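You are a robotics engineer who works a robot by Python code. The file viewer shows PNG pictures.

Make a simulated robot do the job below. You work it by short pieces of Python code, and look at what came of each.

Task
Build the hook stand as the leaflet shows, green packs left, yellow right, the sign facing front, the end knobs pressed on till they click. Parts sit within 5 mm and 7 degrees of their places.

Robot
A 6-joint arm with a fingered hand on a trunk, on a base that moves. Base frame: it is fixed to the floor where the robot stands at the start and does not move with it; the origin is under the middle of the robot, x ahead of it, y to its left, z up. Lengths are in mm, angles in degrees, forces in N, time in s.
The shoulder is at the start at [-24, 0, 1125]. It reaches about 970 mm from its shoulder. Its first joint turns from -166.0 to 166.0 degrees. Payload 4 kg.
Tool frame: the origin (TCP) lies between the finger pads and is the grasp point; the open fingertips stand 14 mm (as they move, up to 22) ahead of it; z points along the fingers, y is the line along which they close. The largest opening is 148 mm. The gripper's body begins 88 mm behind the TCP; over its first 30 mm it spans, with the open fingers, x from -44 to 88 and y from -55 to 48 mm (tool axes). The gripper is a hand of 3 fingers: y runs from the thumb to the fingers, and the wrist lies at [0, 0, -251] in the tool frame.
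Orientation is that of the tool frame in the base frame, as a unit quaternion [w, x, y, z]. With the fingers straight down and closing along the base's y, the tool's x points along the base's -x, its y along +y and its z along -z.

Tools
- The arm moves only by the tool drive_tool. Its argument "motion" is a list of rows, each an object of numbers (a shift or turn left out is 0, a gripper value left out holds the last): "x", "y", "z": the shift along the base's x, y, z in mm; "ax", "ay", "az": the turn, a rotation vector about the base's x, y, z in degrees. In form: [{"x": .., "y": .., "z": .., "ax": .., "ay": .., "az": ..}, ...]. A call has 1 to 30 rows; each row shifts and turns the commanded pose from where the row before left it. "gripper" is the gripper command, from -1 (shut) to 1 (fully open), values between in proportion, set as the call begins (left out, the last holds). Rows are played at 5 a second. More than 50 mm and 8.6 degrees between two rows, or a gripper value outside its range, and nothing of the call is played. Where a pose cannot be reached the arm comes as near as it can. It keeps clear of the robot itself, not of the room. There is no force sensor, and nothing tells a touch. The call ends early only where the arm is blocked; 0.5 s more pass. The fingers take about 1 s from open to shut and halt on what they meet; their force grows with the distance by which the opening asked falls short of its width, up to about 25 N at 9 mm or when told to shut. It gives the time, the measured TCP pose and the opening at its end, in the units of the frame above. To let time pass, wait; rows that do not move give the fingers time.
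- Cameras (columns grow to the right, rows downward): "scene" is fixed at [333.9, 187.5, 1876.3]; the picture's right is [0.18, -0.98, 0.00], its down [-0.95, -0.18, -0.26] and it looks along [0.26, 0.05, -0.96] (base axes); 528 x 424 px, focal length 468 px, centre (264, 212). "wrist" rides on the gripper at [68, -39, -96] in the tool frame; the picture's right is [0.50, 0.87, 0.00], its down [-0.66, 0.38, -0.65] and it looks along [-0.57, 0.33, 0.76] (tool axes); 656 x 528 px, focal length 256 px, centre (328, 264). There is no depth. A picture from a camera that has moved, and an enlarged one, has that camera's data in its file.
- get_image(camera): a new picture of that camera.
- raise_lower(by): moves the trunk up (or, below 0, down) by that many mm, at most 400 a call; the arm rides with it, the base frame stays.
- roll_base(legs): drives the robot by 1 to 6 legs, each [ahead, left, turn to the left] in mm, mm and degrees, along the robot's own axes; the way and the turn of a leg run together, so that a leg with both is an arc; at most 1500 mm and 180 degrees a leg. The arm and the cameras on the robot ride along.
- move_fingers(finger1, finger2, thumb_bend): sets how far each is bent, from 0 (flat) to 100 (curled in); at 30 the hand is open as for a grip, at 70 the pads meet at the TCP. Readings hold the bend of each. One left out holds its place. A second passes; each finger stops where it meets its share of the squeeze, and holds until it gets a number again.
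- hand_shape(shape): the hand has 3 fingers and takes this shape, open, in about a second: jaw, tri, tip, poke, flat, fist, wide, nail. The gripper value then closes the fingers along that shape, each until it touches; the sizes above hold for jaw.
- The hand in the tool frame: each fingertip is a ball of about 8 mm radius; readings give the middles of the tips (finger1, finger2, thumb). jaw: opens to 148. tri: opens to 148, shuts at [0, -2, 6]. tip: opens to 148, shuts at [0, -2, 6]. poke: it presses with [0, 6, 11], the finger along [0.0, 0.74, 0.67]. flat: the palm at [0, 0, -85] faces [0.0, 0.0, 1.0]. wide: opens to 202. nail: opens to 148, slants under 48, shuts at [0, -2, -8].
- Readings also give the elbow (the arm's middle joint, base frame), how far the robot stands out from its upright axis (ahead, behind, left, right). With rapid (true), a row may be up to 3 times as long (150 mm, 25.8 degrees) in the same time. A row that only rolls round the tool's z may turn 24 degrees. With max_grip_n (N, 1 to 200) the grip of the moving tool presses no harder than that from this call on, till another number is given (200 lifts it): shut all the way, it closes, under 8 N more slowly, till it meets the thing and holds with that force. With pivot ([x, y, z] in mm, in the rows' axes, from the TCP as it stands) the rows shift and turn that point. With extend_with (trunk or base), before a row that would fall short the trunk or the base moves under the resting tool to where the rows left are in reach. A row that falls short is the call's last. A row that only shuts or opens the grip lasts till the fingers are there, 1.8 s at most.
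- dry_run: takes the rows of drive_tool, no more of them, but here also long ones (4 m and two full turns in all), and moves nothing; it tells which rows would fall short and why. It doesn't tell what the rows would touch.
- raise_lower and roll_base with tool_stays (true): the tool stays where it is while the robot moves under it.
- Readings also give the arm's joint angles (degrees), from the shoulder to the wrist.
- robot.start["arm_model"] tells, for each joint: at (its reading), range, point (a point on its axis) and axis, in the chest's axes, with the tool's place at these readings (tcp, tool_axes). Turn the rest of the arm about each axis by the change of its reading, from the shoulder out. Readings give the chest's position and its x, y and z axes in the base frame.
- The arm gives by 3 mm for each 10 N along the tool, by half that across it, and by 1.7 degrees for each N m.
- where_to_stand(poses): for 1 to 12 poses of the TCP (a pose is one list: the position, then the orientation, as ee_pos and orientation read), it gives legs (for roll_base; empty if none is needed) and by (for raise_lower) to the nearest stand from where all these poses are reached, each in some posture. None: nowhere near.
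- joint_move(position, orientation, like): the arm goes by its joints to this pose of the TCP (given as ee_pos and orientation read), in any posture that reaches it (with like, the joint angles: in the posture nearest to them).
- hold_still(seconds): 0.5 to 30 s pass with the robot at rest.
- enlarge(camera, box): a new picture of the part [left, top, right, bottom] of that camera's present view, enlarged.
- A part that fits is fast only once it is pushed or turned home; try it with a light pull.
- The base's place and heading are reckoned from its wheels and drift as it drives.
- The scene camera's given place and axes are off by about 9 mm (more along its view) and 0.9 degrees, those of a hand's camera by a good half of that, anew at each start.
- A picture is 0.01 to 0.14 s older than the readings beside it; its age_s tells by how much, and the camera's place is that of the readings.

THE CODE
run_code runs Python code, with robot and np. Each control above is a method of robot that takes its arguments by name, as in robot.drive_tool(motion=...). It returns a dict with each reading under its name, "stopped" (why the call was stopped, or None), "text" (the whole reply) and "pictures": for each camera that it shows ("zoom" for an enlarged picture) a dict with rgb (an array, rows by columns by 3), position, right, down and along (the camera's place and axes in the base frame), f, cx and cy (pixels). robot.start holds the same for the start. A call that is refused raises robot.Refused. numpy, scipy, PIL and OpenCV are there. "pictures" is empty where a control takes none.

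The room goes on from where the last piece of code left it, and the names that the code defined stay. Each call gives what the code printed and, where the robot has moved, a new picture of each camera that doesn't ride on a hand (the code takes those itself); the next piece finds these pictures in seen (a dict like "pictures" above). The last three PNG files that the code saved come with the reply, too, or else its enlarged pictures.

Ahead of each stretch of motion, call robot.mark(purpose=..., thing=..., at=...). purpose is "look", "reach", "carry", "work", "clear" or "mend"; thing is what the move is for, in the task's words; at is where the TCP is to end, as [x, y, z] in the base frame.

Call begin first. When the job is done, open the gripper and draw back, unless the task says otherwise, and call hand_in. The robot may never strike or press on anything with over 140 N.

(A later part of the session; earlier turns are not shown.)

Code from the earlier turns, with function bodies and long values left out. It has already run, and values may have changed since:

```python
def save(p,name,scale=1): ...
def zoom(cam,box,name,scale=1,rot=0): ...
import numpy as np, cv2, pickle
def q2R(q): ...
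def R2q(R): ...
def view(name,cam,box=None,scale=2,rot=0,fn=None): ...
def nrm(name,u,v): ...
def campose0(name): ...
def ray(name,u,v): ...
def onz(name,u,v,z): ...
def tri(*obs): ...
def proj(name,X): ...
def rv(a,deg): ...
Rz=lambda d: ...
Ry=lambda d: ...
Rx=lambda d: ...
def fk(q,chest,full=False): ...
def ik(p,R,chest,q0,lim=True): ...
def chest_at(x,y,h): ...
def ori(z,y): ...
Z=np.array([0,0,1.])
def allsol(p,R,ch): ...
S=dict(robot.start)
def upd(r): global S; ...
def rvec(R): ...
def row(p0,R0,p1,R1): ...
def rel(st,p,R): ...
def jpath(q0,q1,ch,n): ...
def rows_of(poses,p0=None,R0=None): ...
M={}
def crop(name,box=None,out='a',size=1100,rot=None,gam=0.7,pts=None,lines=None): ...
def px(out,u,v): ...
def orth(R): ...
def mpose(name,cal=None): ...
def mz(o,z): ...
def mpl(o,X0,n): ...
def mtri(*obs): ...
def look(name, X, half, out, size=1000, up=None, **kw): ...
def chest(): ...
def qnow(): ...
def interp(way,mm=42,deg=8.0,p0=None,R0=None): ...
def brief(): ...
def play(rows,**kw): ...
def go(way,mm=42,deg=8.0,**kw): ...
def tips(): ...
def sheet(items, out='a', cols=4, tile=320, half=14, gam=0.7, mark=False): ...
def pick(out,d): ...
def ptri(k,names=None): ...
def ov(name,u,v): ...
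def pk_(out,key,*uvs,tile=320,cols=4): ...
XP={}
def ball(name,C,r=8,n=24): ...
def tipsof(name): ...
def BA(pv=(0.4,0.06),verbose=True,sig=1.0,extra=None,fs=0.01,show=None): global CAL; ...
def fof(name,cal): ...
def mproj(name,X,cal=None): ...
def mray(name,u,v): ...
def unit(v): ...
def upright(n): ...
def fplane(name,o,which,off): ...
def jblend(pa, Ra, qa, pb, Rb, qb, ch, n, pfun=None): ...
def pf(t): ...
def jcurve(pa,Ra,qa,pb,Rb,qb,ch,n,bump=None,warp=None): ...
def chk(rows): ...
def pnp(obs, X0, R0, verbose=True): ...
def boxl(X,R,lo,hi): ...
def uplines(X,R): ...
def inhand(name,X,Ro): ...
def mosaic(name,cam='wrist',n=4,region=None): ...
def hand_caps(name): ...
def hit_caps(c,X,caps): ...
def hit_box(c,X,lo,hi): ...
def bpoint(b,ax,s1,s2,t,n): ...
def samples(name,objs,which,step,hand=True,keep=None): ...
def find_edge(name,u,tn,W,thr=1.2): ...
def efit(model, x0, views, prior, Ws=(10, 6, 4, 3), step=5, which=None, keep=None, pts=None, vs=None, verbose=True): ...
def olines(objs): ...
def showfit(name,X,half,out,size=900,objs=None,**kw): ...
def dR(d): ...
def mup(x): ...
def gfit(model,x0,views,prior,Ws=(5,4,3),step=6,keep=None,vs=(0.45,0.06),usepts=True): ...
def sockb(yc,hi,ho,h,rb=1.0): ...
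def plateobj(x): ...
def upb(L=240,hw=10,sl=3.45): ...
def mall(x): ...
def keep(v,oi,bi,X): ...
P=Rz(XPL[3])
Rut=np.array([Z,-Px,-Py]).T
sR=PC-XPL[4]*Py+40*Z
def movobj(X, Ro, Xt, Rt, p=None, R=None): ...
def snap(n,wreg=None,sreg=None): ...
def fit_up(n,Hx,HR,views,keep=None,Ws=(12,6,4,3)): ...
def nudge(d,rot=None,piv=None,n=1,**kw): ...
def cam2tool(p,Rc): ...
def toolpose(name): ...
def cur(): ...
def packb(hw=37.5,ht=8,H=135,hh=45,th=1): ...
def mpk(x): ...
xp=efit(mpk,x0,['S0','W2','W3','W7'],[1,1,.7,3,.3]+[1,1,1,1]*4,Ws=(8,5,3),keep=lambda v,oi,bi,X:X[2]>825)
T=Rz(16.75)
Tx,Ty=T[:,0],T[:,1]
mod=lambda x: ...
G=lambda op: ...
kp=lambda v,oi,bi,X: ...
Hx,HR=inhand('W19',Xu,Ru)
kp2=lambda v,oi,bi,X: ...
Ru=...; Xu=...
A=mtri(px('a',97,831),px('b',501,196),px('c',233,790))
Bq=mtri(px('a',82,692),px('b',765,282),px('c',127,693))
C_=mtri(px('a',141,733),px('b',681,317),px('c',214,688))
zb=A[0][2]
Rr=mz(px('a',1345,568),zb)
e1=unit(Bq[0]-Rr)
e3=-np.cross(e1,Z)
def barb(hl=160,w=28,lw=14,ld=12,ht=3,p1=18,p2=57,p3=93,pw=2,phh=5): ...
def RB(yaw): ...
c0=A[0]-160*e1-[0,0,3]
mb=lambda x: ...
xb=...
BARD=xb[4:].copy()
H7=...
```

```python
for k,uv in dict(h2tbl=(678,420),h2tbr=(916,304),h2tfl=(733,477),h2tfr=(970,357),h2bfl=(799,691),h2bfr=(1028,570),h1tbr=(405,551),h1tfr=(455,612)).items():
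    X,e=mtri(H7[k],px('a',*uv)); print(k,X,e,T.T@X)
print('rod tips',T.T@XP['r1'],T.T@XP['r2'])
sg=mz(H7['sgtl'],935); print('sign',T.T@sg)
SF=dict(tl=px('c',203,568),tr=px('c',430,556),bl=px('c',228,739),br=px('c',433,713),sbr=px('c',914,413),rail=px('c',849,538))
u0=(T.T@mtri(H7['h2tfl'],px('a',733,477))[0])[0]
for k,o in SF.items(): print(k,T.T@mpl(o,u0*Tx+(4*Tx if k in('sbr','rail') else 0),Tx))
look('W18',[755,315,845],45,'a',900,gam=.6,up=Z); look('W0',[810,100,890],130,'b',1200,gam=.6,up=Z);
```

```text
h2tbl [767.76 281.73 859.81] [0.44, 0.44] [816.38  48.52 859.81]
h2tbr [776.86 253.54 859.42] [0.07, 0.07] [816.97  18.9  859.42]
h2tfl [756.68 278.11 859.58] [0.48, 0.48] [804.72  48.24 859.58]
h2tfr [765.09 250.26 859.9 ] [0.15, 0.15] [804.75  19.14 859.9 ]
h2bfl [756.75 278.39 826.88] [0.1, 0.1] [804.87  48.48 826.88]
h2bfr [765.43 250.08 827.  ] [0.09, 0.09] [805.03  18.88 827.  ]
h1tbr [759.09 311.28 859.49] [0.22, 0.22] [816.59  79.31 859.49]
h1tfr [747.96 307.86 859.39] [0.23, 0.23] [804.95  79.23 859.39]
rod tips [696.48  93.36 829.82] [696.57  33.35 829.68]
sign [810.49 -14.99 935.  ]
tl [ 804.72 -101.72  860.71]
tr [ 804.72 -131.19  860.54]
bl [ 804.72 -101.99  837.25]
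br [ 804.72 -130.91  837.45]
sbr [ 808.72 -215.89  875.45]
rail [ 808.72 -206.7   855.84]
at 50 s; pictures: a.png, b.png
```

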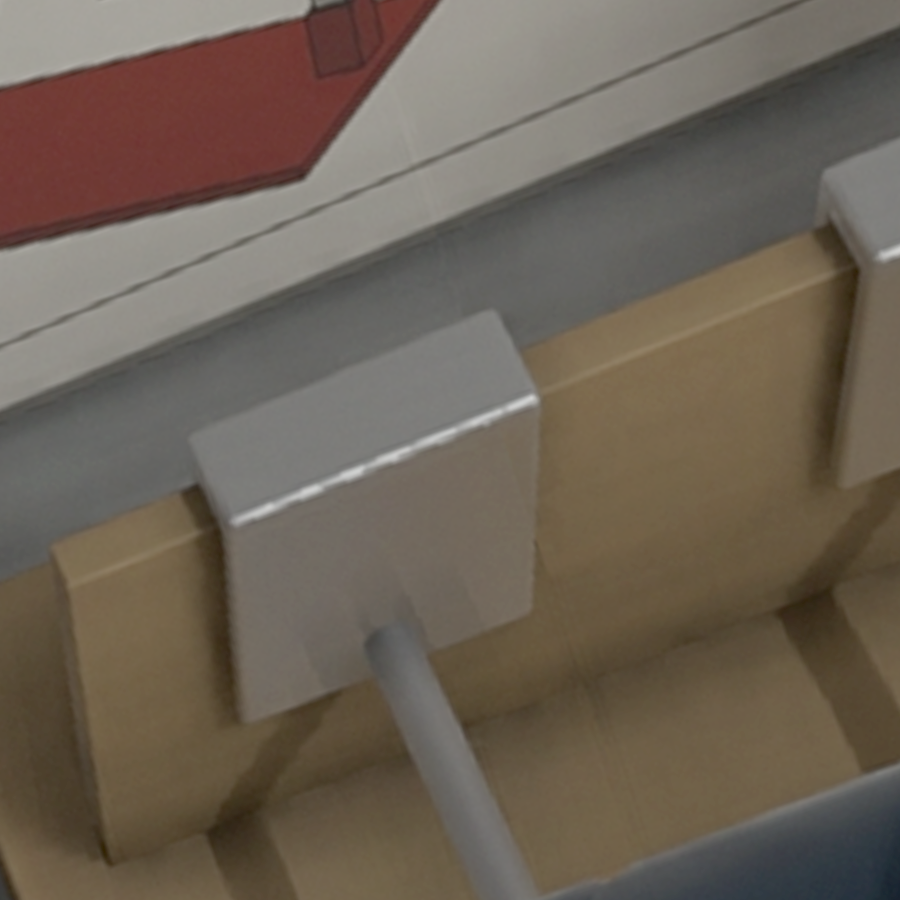

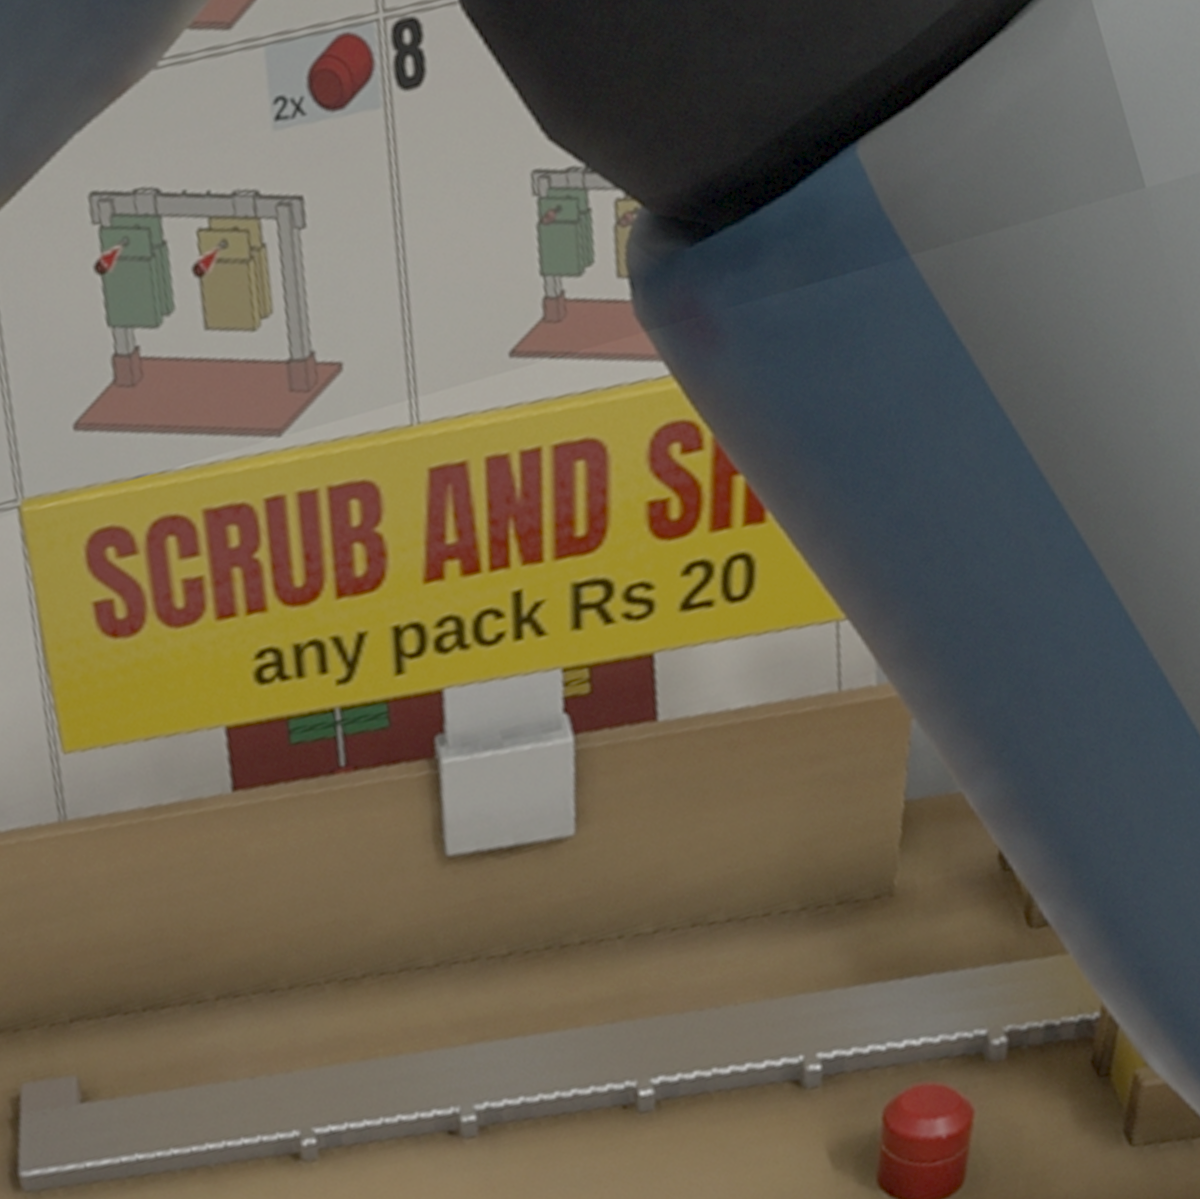

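```python
XB=xb[:3].copy(); RBl=RB(xb[3]); e1,e2,e3=RBl.T
Rg=ori(-Z,-e3); pg=XB-11*e3+3*e1; pg[2]=819.4; print(pg,T.T@pg)
p0,R0=cur(); ch=chest()
pa=p0-75*R0[:,2]; ph=pg+[0,0,150]-25*Tx
qa,_=ik(pa,R0,ch,qnow()); qb,e=ik(ph,Rg,ch,np.array([27,40,73,5,60,-30.])); print(qa,qb,e)
path=jcurve(pa,R0,qa,ph,Rg,qb,ch,26,bump=[0,-12,12,0,0,0],warp=[1,1.3,1.3,1,1,1])
for p,R,q in path[1::2]: print(p.round(),'u',round(p@Tx),'wrist',(p-251*R[:,2]).round(),q.round(),mproj('S0',p-251*R[:,2]).round()/4,mproj('S0',p).round()/4)
rows=rows_of(interp([(pa,R0)],mm=25)+[(p,R) for p,R,q in path]); chk(rows)
print(mproj('S0',ph+[0,0,251]+65*Tx)/4)
```

```text
[763.63  69.21 819.4 ] [ 751.17 -153.8   819.4 ]
[  29.78   18.06  128.75 -114.95  -68.71  116.76] [ 30.23  35.02  82.31   4.58  56.19 -33.35] 2.5460839292419616e-13
[ 585.  302. 1015.] u 647 wrist [ 532.  112. 1170.] [  30.   16.  130. -106.  -59.  105.] [332.25 216.  ] [228.75 191.5 ]
[ 629.  273. 1016.] u 681 wrist [ 529.  113. 1181.] [ 30.  14. 130. -97. -49.  94.] [332.   215.75] [247.75 173.  ]
[ 667.  235. 1020.] u 707 wrist [ 530.  113. 1191.] [ 30.  13. 130. -87. -40.  82.] [333.   213.75] [270.5  158.25]
[ 697.  190. 1025.] u 722 wrist [ 535.  112. 1201.] [ 30.  12. 129. -78. -30.  71.] [334.75 209.25] [295.5 147.5]
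[ 717.  143. 1030.] u 728 wrist [ 544.  111. 1209.] [ 30.  12. 127. -69. -21.  59.] [337.5  202.25] [321.   141.25]
[ 729.   97. 1034.] u 726 wrist [ 558.  108. 1217.] [ 30.  12. 124. -60. -11.  47.] [341.75 192.75] [344.75 139.5 ]
[ 733.   58. 1033.] u 719 wrist [ 576.  104. 1223.] [ 30.  14. 120. -51.  -1.  36.] [346.75 180.5 ] [364.75 141.  ]
[ 733.   28. 1028.] u 710 wrist [ 598.   99. 1228.] [ 30.  16. 115. -41.   8.  24.] [353.  166.5] [379. 145.]
[ 730.   10. 1019.] u 702 wrist [ 623.   92. 1231.] [ 30.  19. 110. -32.  18.  13.] [359.75 150.75] [386.75 149.5 ]
[ 728.    5. 1006.] u 698 wrist [ 652.   85. 1232.] [ 30.  22. 104. -23.  27.   1.] [367.25 134.5 ] [387.75 153.5 ]
[728.  13. 992.] u 701 wrist [ 681.   78. 1230.] [ 30.  26.  97. -14.  37. -10.] [374.5  118.25] [382.   155.25]
[732.  33. 979.] u 710 wrist [ 711.   70. 1226.] [ 30.  30.  90.  -5.  47. -22.] [381.25 103.25] [371.25 154.25]
[740.  62. 969.] u 726 wrist [ 740.   62. 1220.] [ 30.  35.  82.   5.  56. -33.] [387.75  89.75] [357. 150.]
29 rows; max 27.3 7.9
every row is in reach
fingertips at the last pose, as now bent (base frame): [[748.0, 69.0, 967.0], [750.0, 59.0, 967.0], [720.0, 57.0, 962.0]]
[380.96  53.82]
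at 50 s; pictures: scene
```

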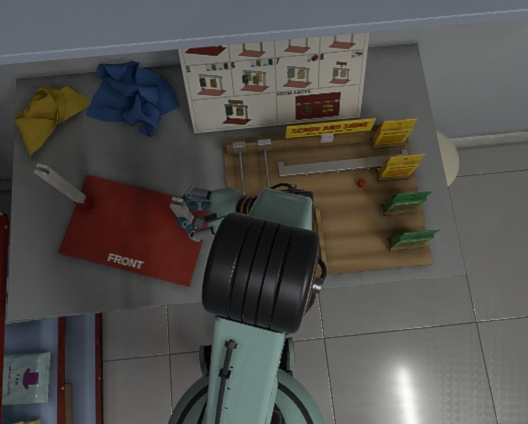

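```python
robot.mark(purpose='clear',thing='upright',at=pa.round().tolist())
r=upd(robot.drive_tool(motion=[{}],gripper=G(80)))
go([(pa,R0)],mm=25)
mosaic('W22')
robot.mark(purpose='reach',thing='crossbar',at=pg.round().tolist())
play(rows_of([(p,R) for p,R,q in path])); print(S['fingertips'],S['bend'])
snap('23',None,[0,0,528,424])
crop('W22',None,'a',1000); crop('W23',None,'b',1300,lines=olines([(XB,RBl,barb(*BARD))]));
```

```text
t 52.3 p [ 541.46  320.23 1019.17] z [0.004, 0.831, -0.556] y [1.0, -0.003, 0.003] gap 79.5 q [  29.3   17.6  128.9 -114.7  -68.5  117.2] stop None
t 55.7 p [ 729.74   56.5  1032.61] z [0.622, -0.186, -0.76] y [0.783, 0.119, 0.611] gap 79.6 q [ 30.   13.4 120.  -66.4  -0.7  51.5] stop None
[[40.9, 24.0, 6.2], [-41.4, 24.0, 6.6], [0.3, -48.0, 5.8]] [49.0, 49.0, 48.0]
at 56 s; pictures: scene, a.png, b.png
```

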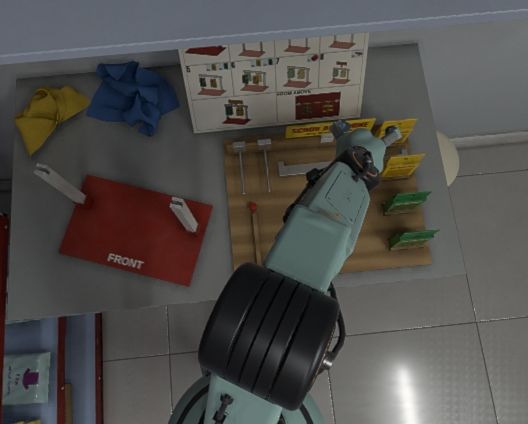

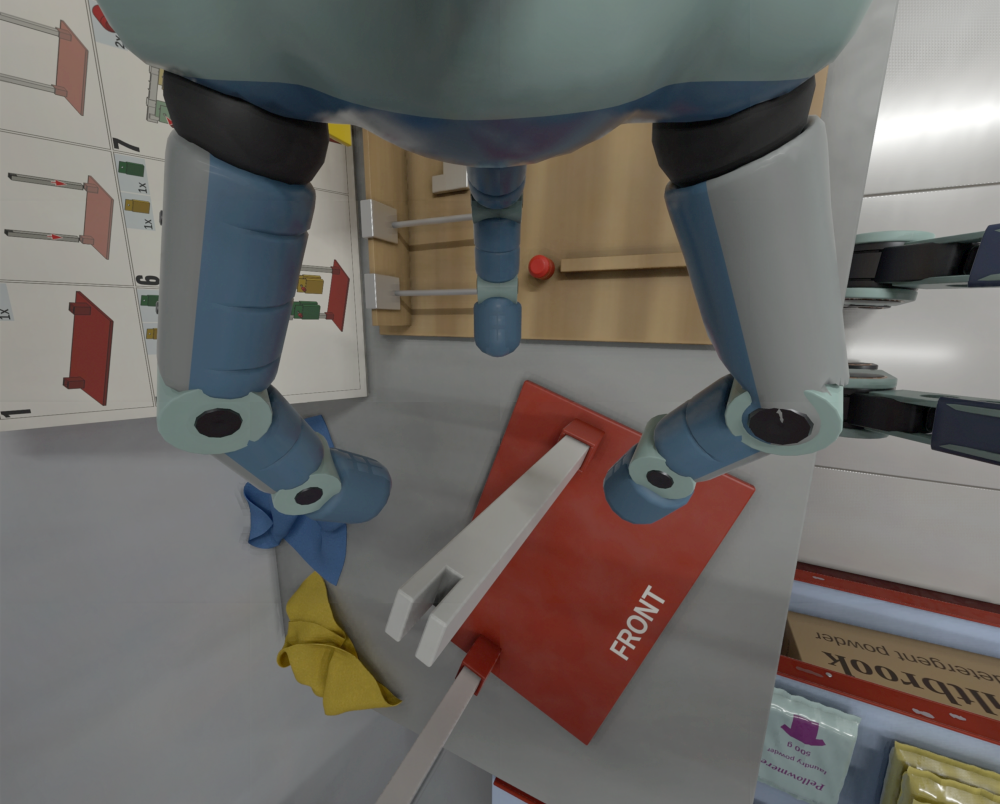

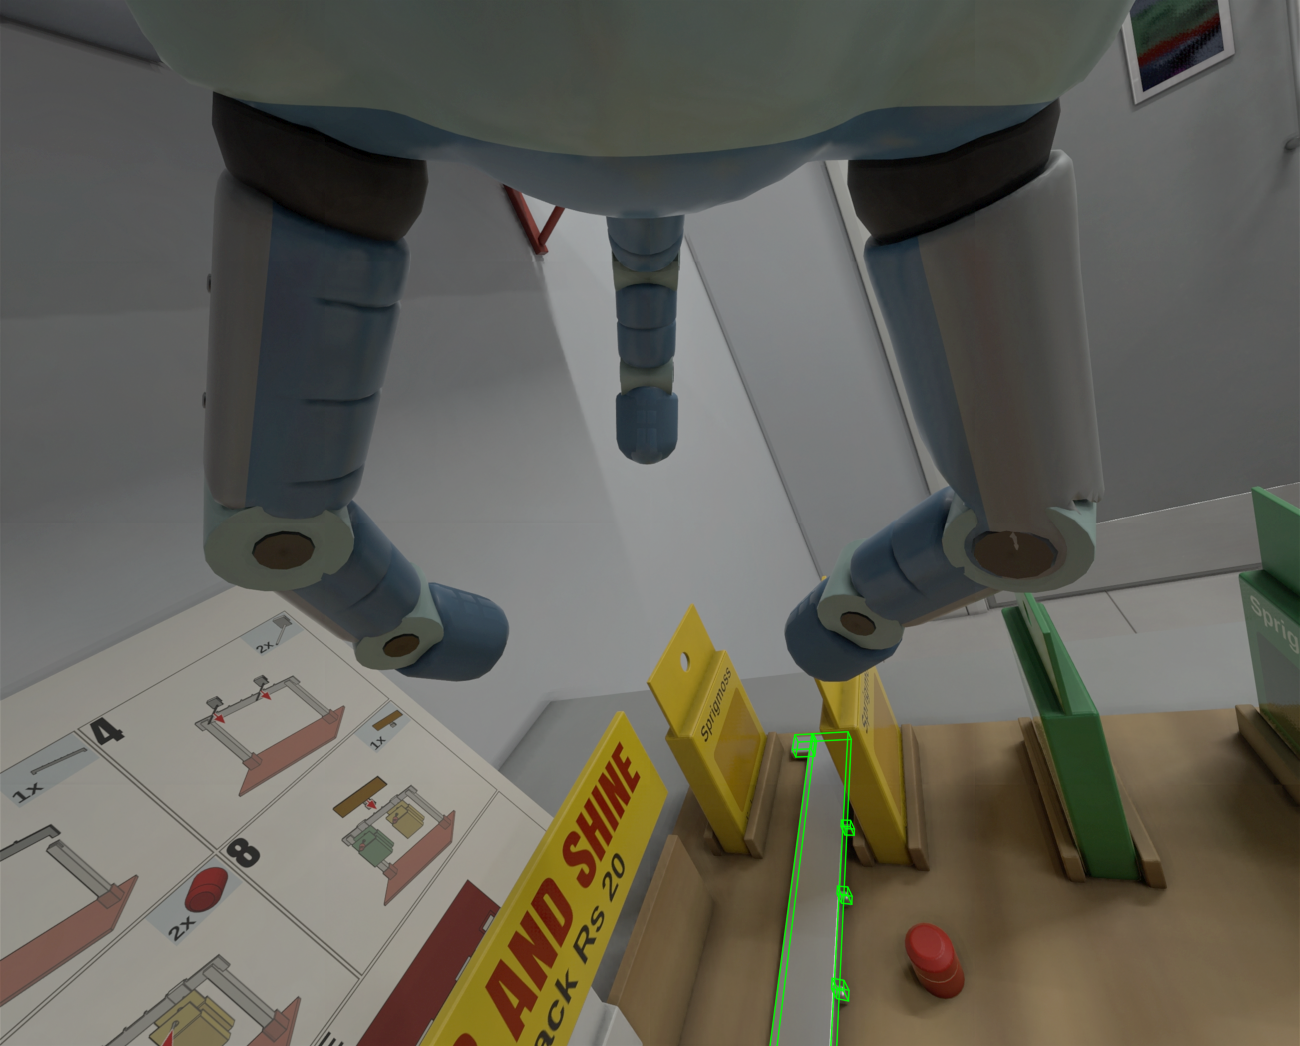

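```python
print(S['text'])
def play(rows,**kw):
    for i in range(0,len(rows),30):
        r=upd(robot.drive_tool(motion=rows[i:i+30],**kw))
        extra=[l for l in r['text'].split('\n') if l.split(':')[0] not in r or l.startswith('stopped')]
        if r['stopped'] or extra: print('NOTE',r['stopped'],extra)
        if r['stopped'] or any('short' in l for l in extra): break
    brief(); return r
print(S.keys())
p0,R0=cur(); qa=qnow()
path=jcurve(p0,R0,qa,ph,Rg,qb,chest(),13,bump=[0,-3,0,0,0,0])
for p,R,q in path: print(p.round(),'u',round(p@Tx),q.round())
rows=rows_of([(p,R) for p,R,q in path]); chk(rows)
crop('W23',[1750,0,2624,950],'a',1200,rot=180-40,gam=.7);
```

```text
time: 55.7
ee_pos: [729.8, 56.5, 1034.0]
orientation: [0.309, 0.645, 0.681, 0.155]
finger_gap: 79.6
shape: jaw
bend: [49.0, 49.0, 48.0]
fingertips: [[40.9, 24.0, 6.2], [-41.4, 24.0, 6.6], [0.3, -48.0, 5.8]]
joint angles: [30.0, 13.4, 0.0, 120.0, -66.4, -0.7, 51.5]
elbow: [334.6, 174.7, 1463.9]
out of reach, approached as far as the arm can: row 15 (row 15: the arm can't take that pose from this posture; short by 15.0 mm and 4.0 degrees)
joints allow a turn about the tool's z of: [190.0, -320.0]
trunk travel left (down, up): [-275.0, 42.0]
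robot x, y, heading: [197.1, 199.3, 16.5]
stands out: [523.0, 278.0, 342.0, 350.0]
chest position: [141.3, 186.2, 1130.4]
chest axes: [[0.9513, 0.2786, -0.1322], [-0.2811, 0.9597, -0.0001], [0.1269, 0.0372, 0.9912]]
dict_keys(['stopped', 'text', 'time', 'ee_pos', 'orientation', 'finger_gap', 'shape', 'bend', 'fingertips', 'joint angles', 'elbow', 'out of reach, approached as far as the arm can', "joints allow a turn about the tool's z of", 'trunk travel left (down, up)', 'robot x, y, heading', 'stands out', 'chest position', 'chest axes'])
[ 739.   37. 1040.] u 718 [ 30.  14. 117. -61.   4.  45.]
[ 744.   21. 1045.] u 719 [ 30.  15. 114. -55.   8.  38.]
[ 748.    7. 1048.] u 718 [ 30.  16. 111. -50.  12.  32.]
[ 749.   -3. 1049.] u 717 [ 30.  18. 108. -45.  17.  25.]
[ 749.  -10. 1047.] u 715 [ 30.  19. 106. -39.  21.  19.]
[ 748.  -13. 1042.] u 713 [ 30.  20. 103. -34.  26.  12.]
[ 747.  -12. 1035.] u 711 [ 30.  22. 100. -28.  30.   6.]
[ 745.   -8. 1025.] u 711 [ 30.  24.  97. -23.  34.  -1.]
[ 743.   -0. 1014.] u 711 [ 30.  26.  94. -17.  39.  -7.]
[ 741.   11. 1002.] u 713 [ 30.  28.  91. -12.  43. -14.]
[740.  26. 990.] u 716 [ 30.  30.  88.  -6.  47. -20.]
[739.  43. 979.] u 720 [ 30.  33.  85.  -1.  52. -27.]
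[740.  62. 969.] u 726 [ 30.  35.  82.   5.  56. -33.]
13 rows; max 22.3 6.7
every row is in reach
fingertips at the last pose, as now bent (base frame): [[751.0, 108.0, 965.0], [775.0, 29.0, 965.0], [695.0, 47.0, 965.0]]
at 56 s; pictures: scene, a.png
```

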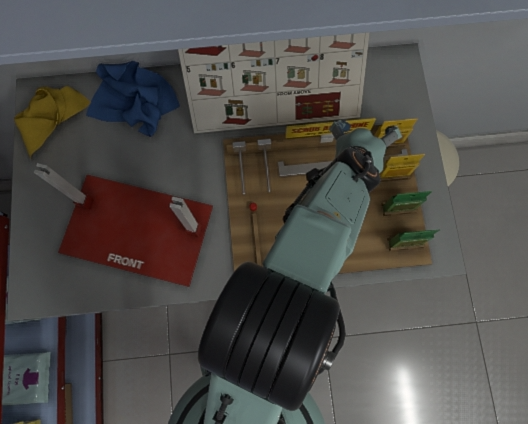

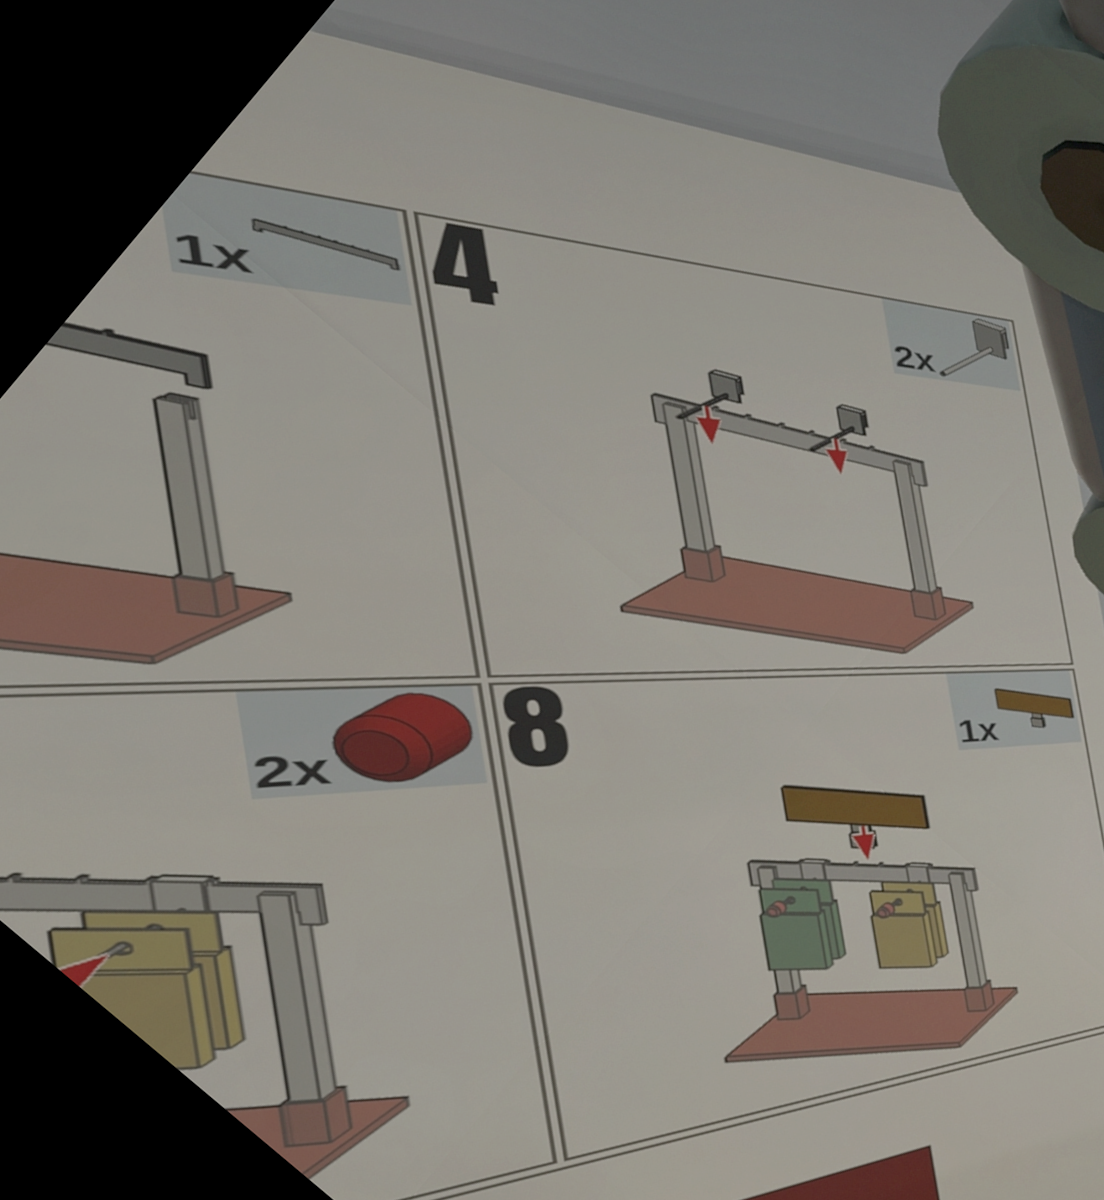

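```python
path=jcurve(p0,R0,qa,ph,Rg,qb,chest(),12)
play(rows_of([(p,R) for p,R,q in path])); print(ph)
```

```text
t 59.2 p [741.77  60.88 970.31] z [0.0, -0.006, -1.0] y [0.955, 0.298, -0.002] gap 79.6 q [ 30.1  35.1  81.8   4.2  56.7 -33.1] stop None
[739.69  62.01 969.4 ]
at 59 s; pictures: scene
```

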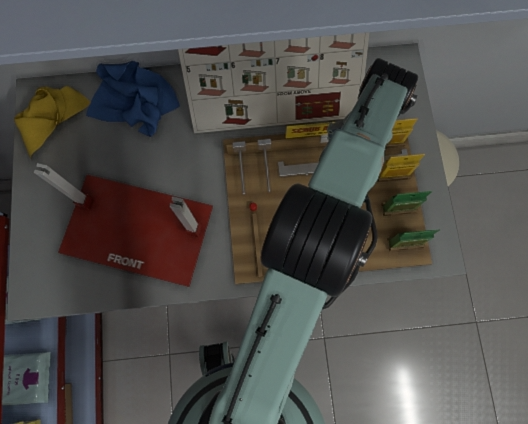

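```python
go([(pg+[0,0,95]-8*Tx,Rg),(pg+[0,0,45]-2*Tx,Rg)],mm=30)
r=upd(robot.move_fingers(finger1=49,finger2=49,thumb_bend=60)); print(r['text'])
mosaic('W24')
mb1=lambda x:[(x[:3],RB(x[3]),barb(*BARD))]+mpk(xp)
x=efit(mb1,np.r_[XB,xb[3]],['W24'],[2,2,2,1],Ws=(10,5,3),which=[0],step=4); print(x[:3]-XB,x[3]-xb[3])
crop('W24',None,'a',1300,lines=olines([(XB,RBl,barb(*BARD))]));
```

```text
t 60.9 p [760.52  67.89 864.  ] z [-0.002, 0.002, -1.0] y [0.957, 0.289, -0.001] gap 79.6 q [ 28.5  46.7  78.8   5.   48.2 -32.1] stop None
time: 61.9
ee_pos: [760.2, 68.8, 864.2]
orientation: [-0.001, 0.596, 0.803, 0.0]
finger_gap: 49.8
shape: fingers
bend: [49.0, 49.0, 60.0]
fingertips: [[40.9, 24.0, 6.2], [-41.4, 24.0, 6.6], [0.0, -28.0, 5.6]]
joint angles: [28.5, 46.7, 0.0, 78.8, 5.0, 48.2, -32.1]
elbow: [488.7, 136.2, 1315.5]
trunk travel left (down, up): [-275.0, 42.0]
robot x, y, heading: [197.1, 199.3, 16.5]
stands out: [567.0, 278.0, 342.0, 358.0]
chest position: [141.3, 186.1, 1130.4]
chest axes: [[0.9513, 0.2786, -0.1322], [-0.2811, 0.9597, 0.0], [0.1269, 0.0372, 0.9912]]
x [753.9   63.91 809.38  17.12] 
sd [0.05 0.05 0.08 0.03]
   W24 68 med 0.73 
[-0.09  0.8   0.28] 0.0002675327097136915
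at 62 s; pictures: scene, a.png
```

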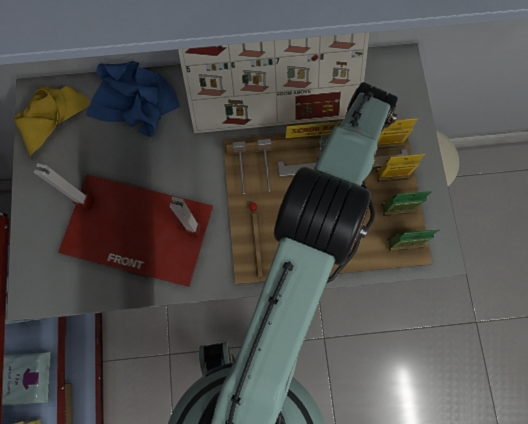

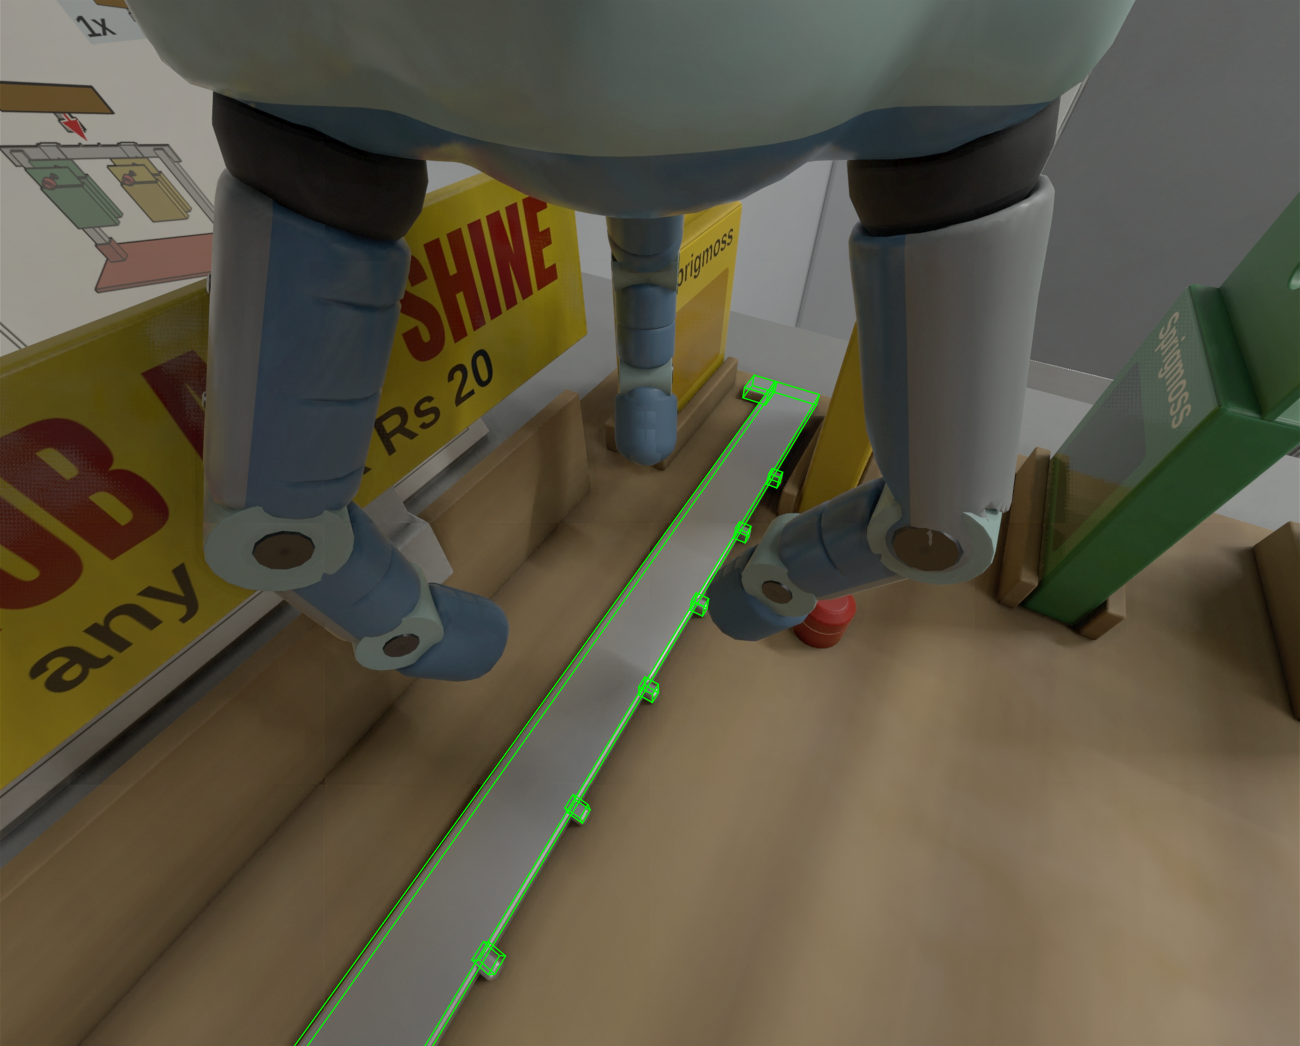

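```python
pg2=pg+0.7*Tx; pg2[2]=819.5
go([(pg2+[0,0,8],Rg),(pg2,Rg)],mm=19,max_grip_n=14)
print(pg2,tips())
r=upd(robot.move_fingers(finger1=55,finger2=55,thumb_bend=72)); brief(); print(S['fingertips'],S['bend'])
mosaic('W25'); crop('W25',None,'a',1300,lines=olines([(XB,RBl,barb(*BARD))]));
```

```text
t 62.9 p [765.66  69.57 821.92] z [0.006, 0.003, -1.0] y [0.955, 0.298, 0.007] gap 49.5 q [ 28.   51.1  77.5   5.3  44.5 -32.6] stop None
[764.3   69.41 819.5 ] [[776.42 115.78 815.91]
 [800.56  38.46 815.36]
 [740.97  61.87 815.45]]
t 63.8 p [762.87  70.57 823.18] z [-0.003, 0.003, -1.0] y [0.955, 0.297, -0.002] gap 36.7 q [ 28.   51.2  77.3   5.1  45.1 -32.4] stop None
[[31.1, 18.0, 5.6], [-34.0, 18.3, 5.9], [0.7, -21.9, 7.5]] [55.0, 54.0, 64.0]
at 64 s; pictures: scene, a.png
```

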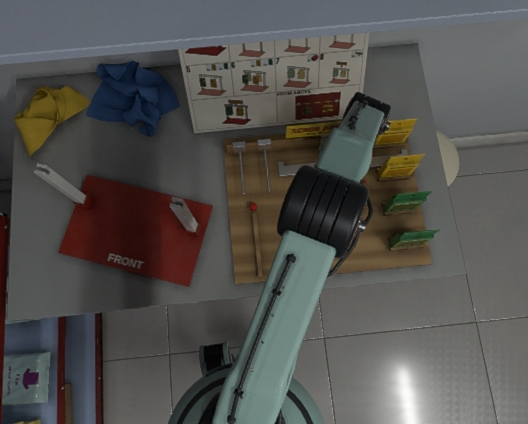

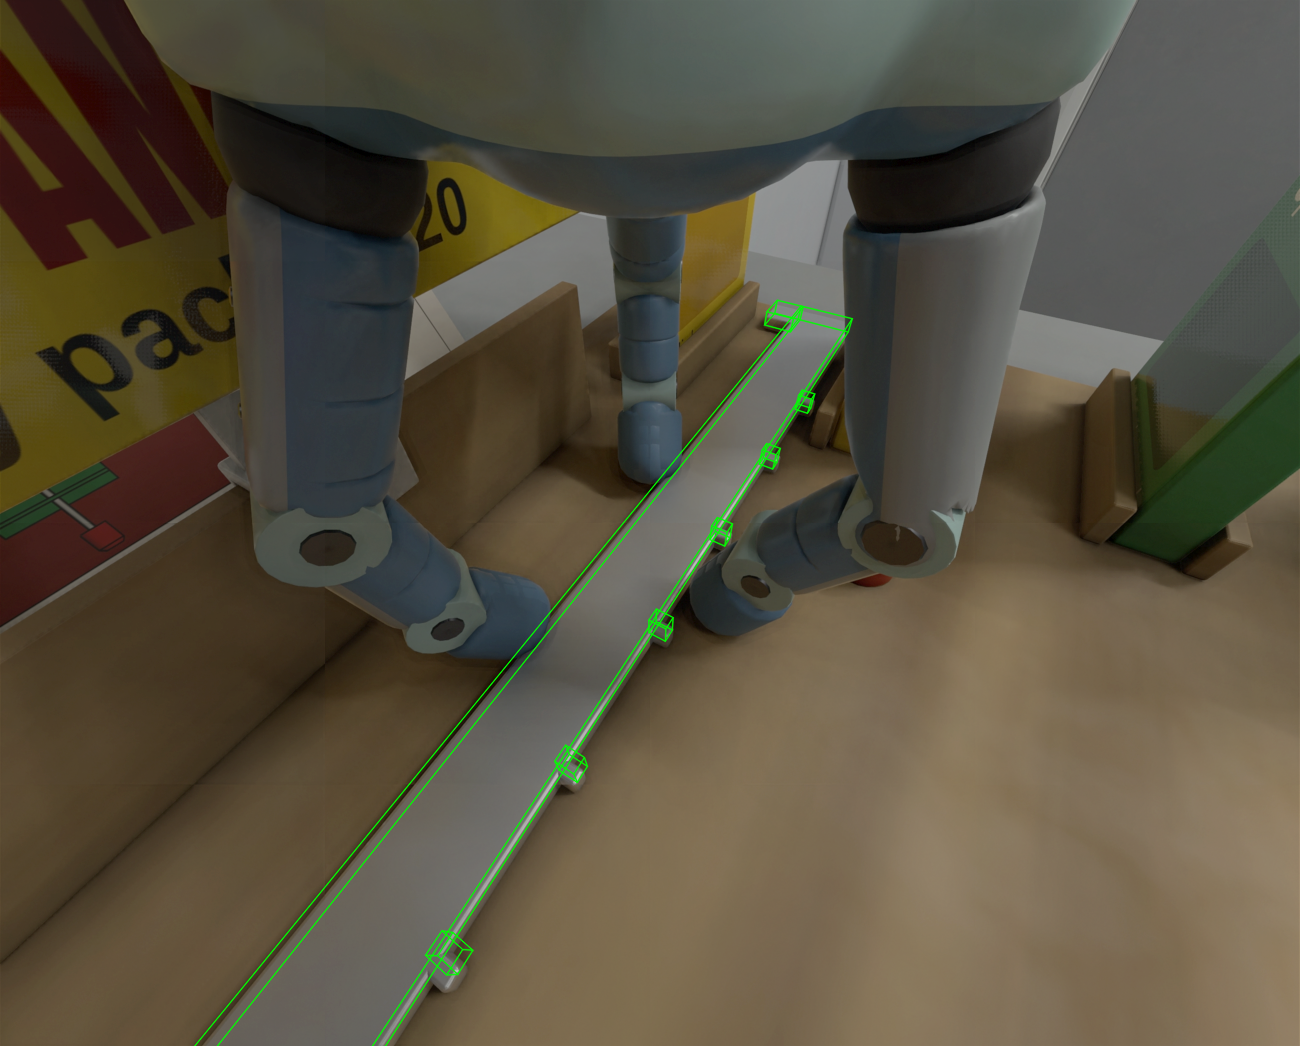

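```python
mb2=lambda x:[(x[:3],dR(x[3:6])@RBl,barb(*BARD))]+mpk(xp)
x=efit(mb2,np.r_[XB,0,0,0],['W25'],[3,3,2,1,1,1],Ws=(14,8,5,3),which=[0],step=4); print(T.T@(x[:3]-XB))
Hx,HR=inhand('W25',x[:3],dR(x[3:6])@RBl); print(Hx,HR)
tp=tipsof('W25')
look('W25',cur()[0]+[0,0,-8],45,'a',1300,gam=.55,lines=sum([ball('W25',t) for t in tp],[]))
print(S['text'])
```

```text
x [754.51  63.91 806.21  -0.62   0.17  -0.31] 
sd [0.06 0.05 0.12 0.11 0.26 0.03]
   W25 66 med 0.51 
[ 0.72  0.63 -2.89]
[-3.94 -9.93 16.97] [[ 1.   -0.01  0.01]
 [ 0.01 -0.   -1.  ]
 [ 0.01  1.   -0.  ]]
time: 63.8
ee_pos: [762.5, 70.2, 824.8]
orientation: [-0.001, 0.593, 0.805, 0.0]
finger_gap: 36.7
shape: fingers
bend: [55.0, 54.0, 64.0]
fingertips: [[31.1, 18.0, 5.6], [-34.0, 18.3, 5.9], [0.7, -21.9, 7.5]]
joint angles: [28.0, 51.2, 0.0, 77.3, 5.1, 45.1, -32.4]
elbow: [502.6, 134.8, 1292.6]
trunk travel left (down, up): [-275.0, 42.0]
robot x, y, heading: [197.1, 199.3, 16.5]
stands out: [571.0, 278.0, 343.0, 354.0]
chest position: [139.8, 185.4, 1129.9]
chest axes: [[0.9514, 0.2786, -0.1315], [-0.2811, 0.9597, -0.0002], [0.1261, 0.0372, 0.9913]]
at 64 s; pictures: a.png
```

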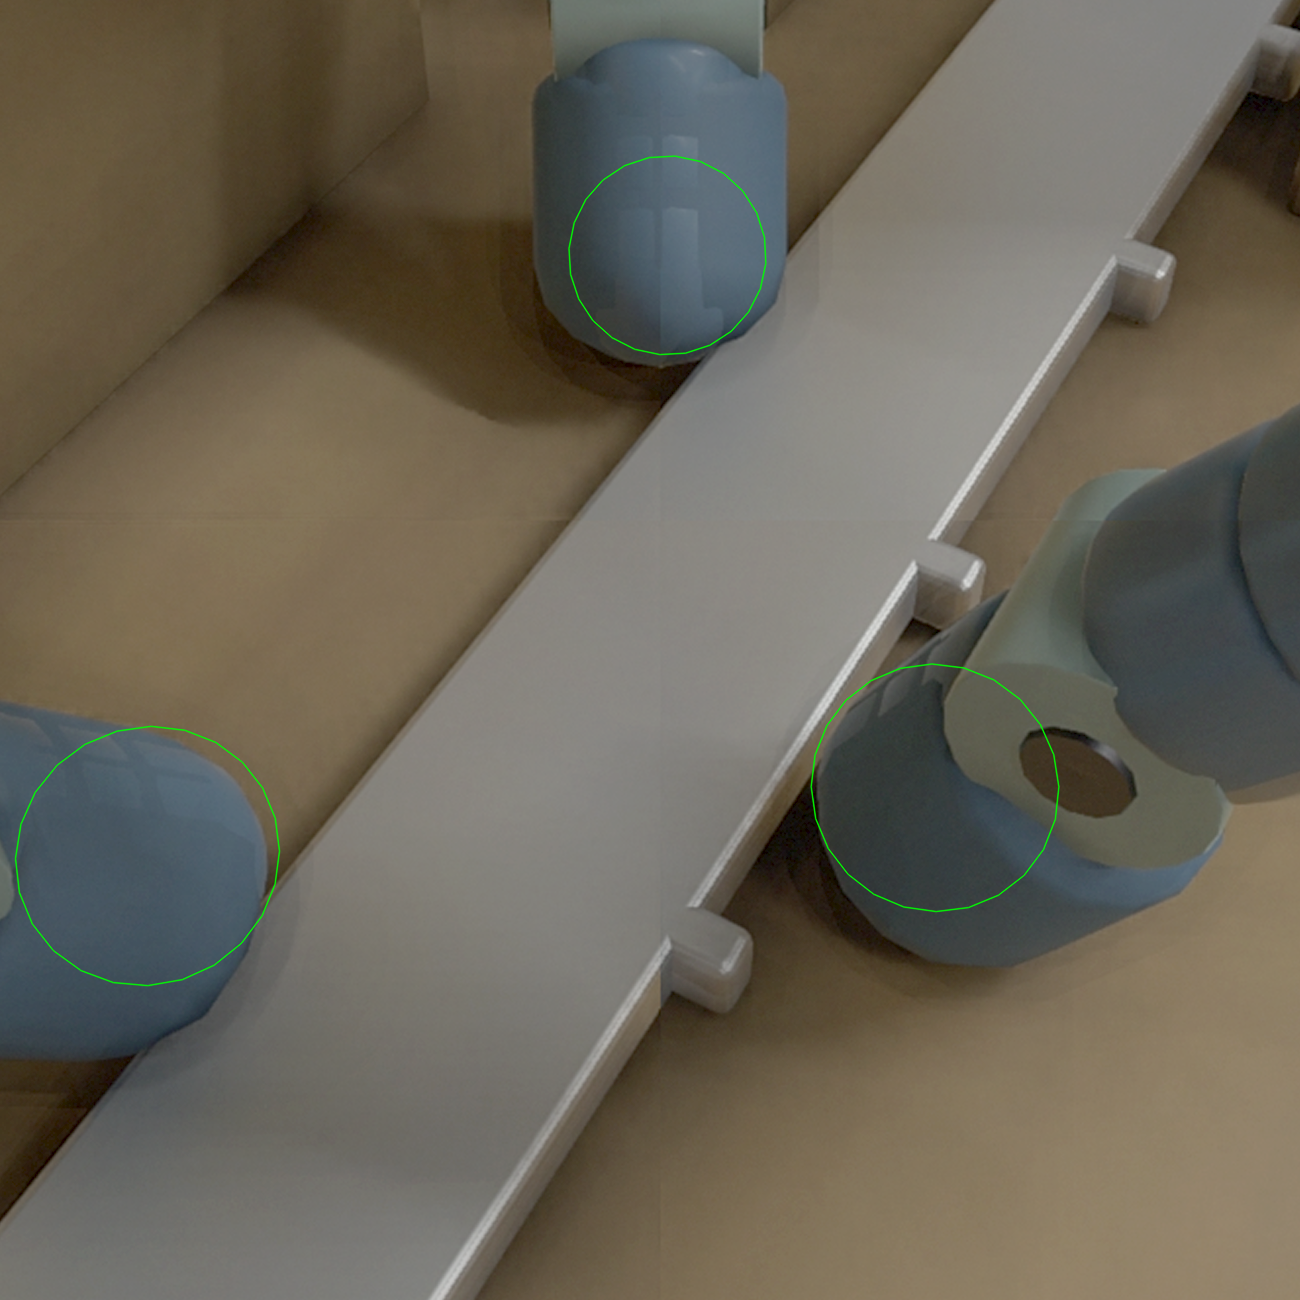

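```python
old=M['W25']['pos'].copy(); mosaic('W26'); print(old,M['W26']['pos'])
x=efit(lambda x:[(x[:3],dR(x[3:6])@RBl,barb(*BARD))]+mpk(xp),np.r_[XB,0,0,0],['W26'],[3,3,.1,.1,.1,1],Ws=(16,10,5,3),vs=(3,.5),step=4,keep=lambda v,oi,bi,X: oi==0 or X[2]>825); print(T.T@(x[:3]-XB))
Hx,HR=inhand('W26',x[:3],dR(x[3:6])@RBl); print(Hx,HR, toolpose('W26'))
showfit('W26',cur()[0]+[0,-30,10],110,'a',1300,gam=.55);
mosaic('S26','scene',region=[264,0,528,212]); look('S26',[790,70,900],130,'b',1100);
```

```text
[705.7 123.2 919.3] [705.7 123.2 919.3]
x [755.05  62.5  809.09  -0.03   0.01  -0.05] 
sd [0.22 0.2  0.1  0.1  0.09 0.09]
   W26 80 med 0.33 [ 0.37 -2.72  3.28  0.49 -0.01  0.24]
[ 0.83 -0.89 -0.  ]
[-3.79 -9.98 16.87] [[ 1.   -0.01  0.01]
 [ 0.01 -0.   -1.  ]
 [ 0.01  1.   -0.  ]] (array([763.47,  68.91, 826.02]), array([[-0.3 ,  0.95, -0.  ],
       [ 0.95,  0.3 ,  0.01],
       [ 0.01,  0.  , -1.  ]]))
at 64 s; pictures: a.png, b.png
```

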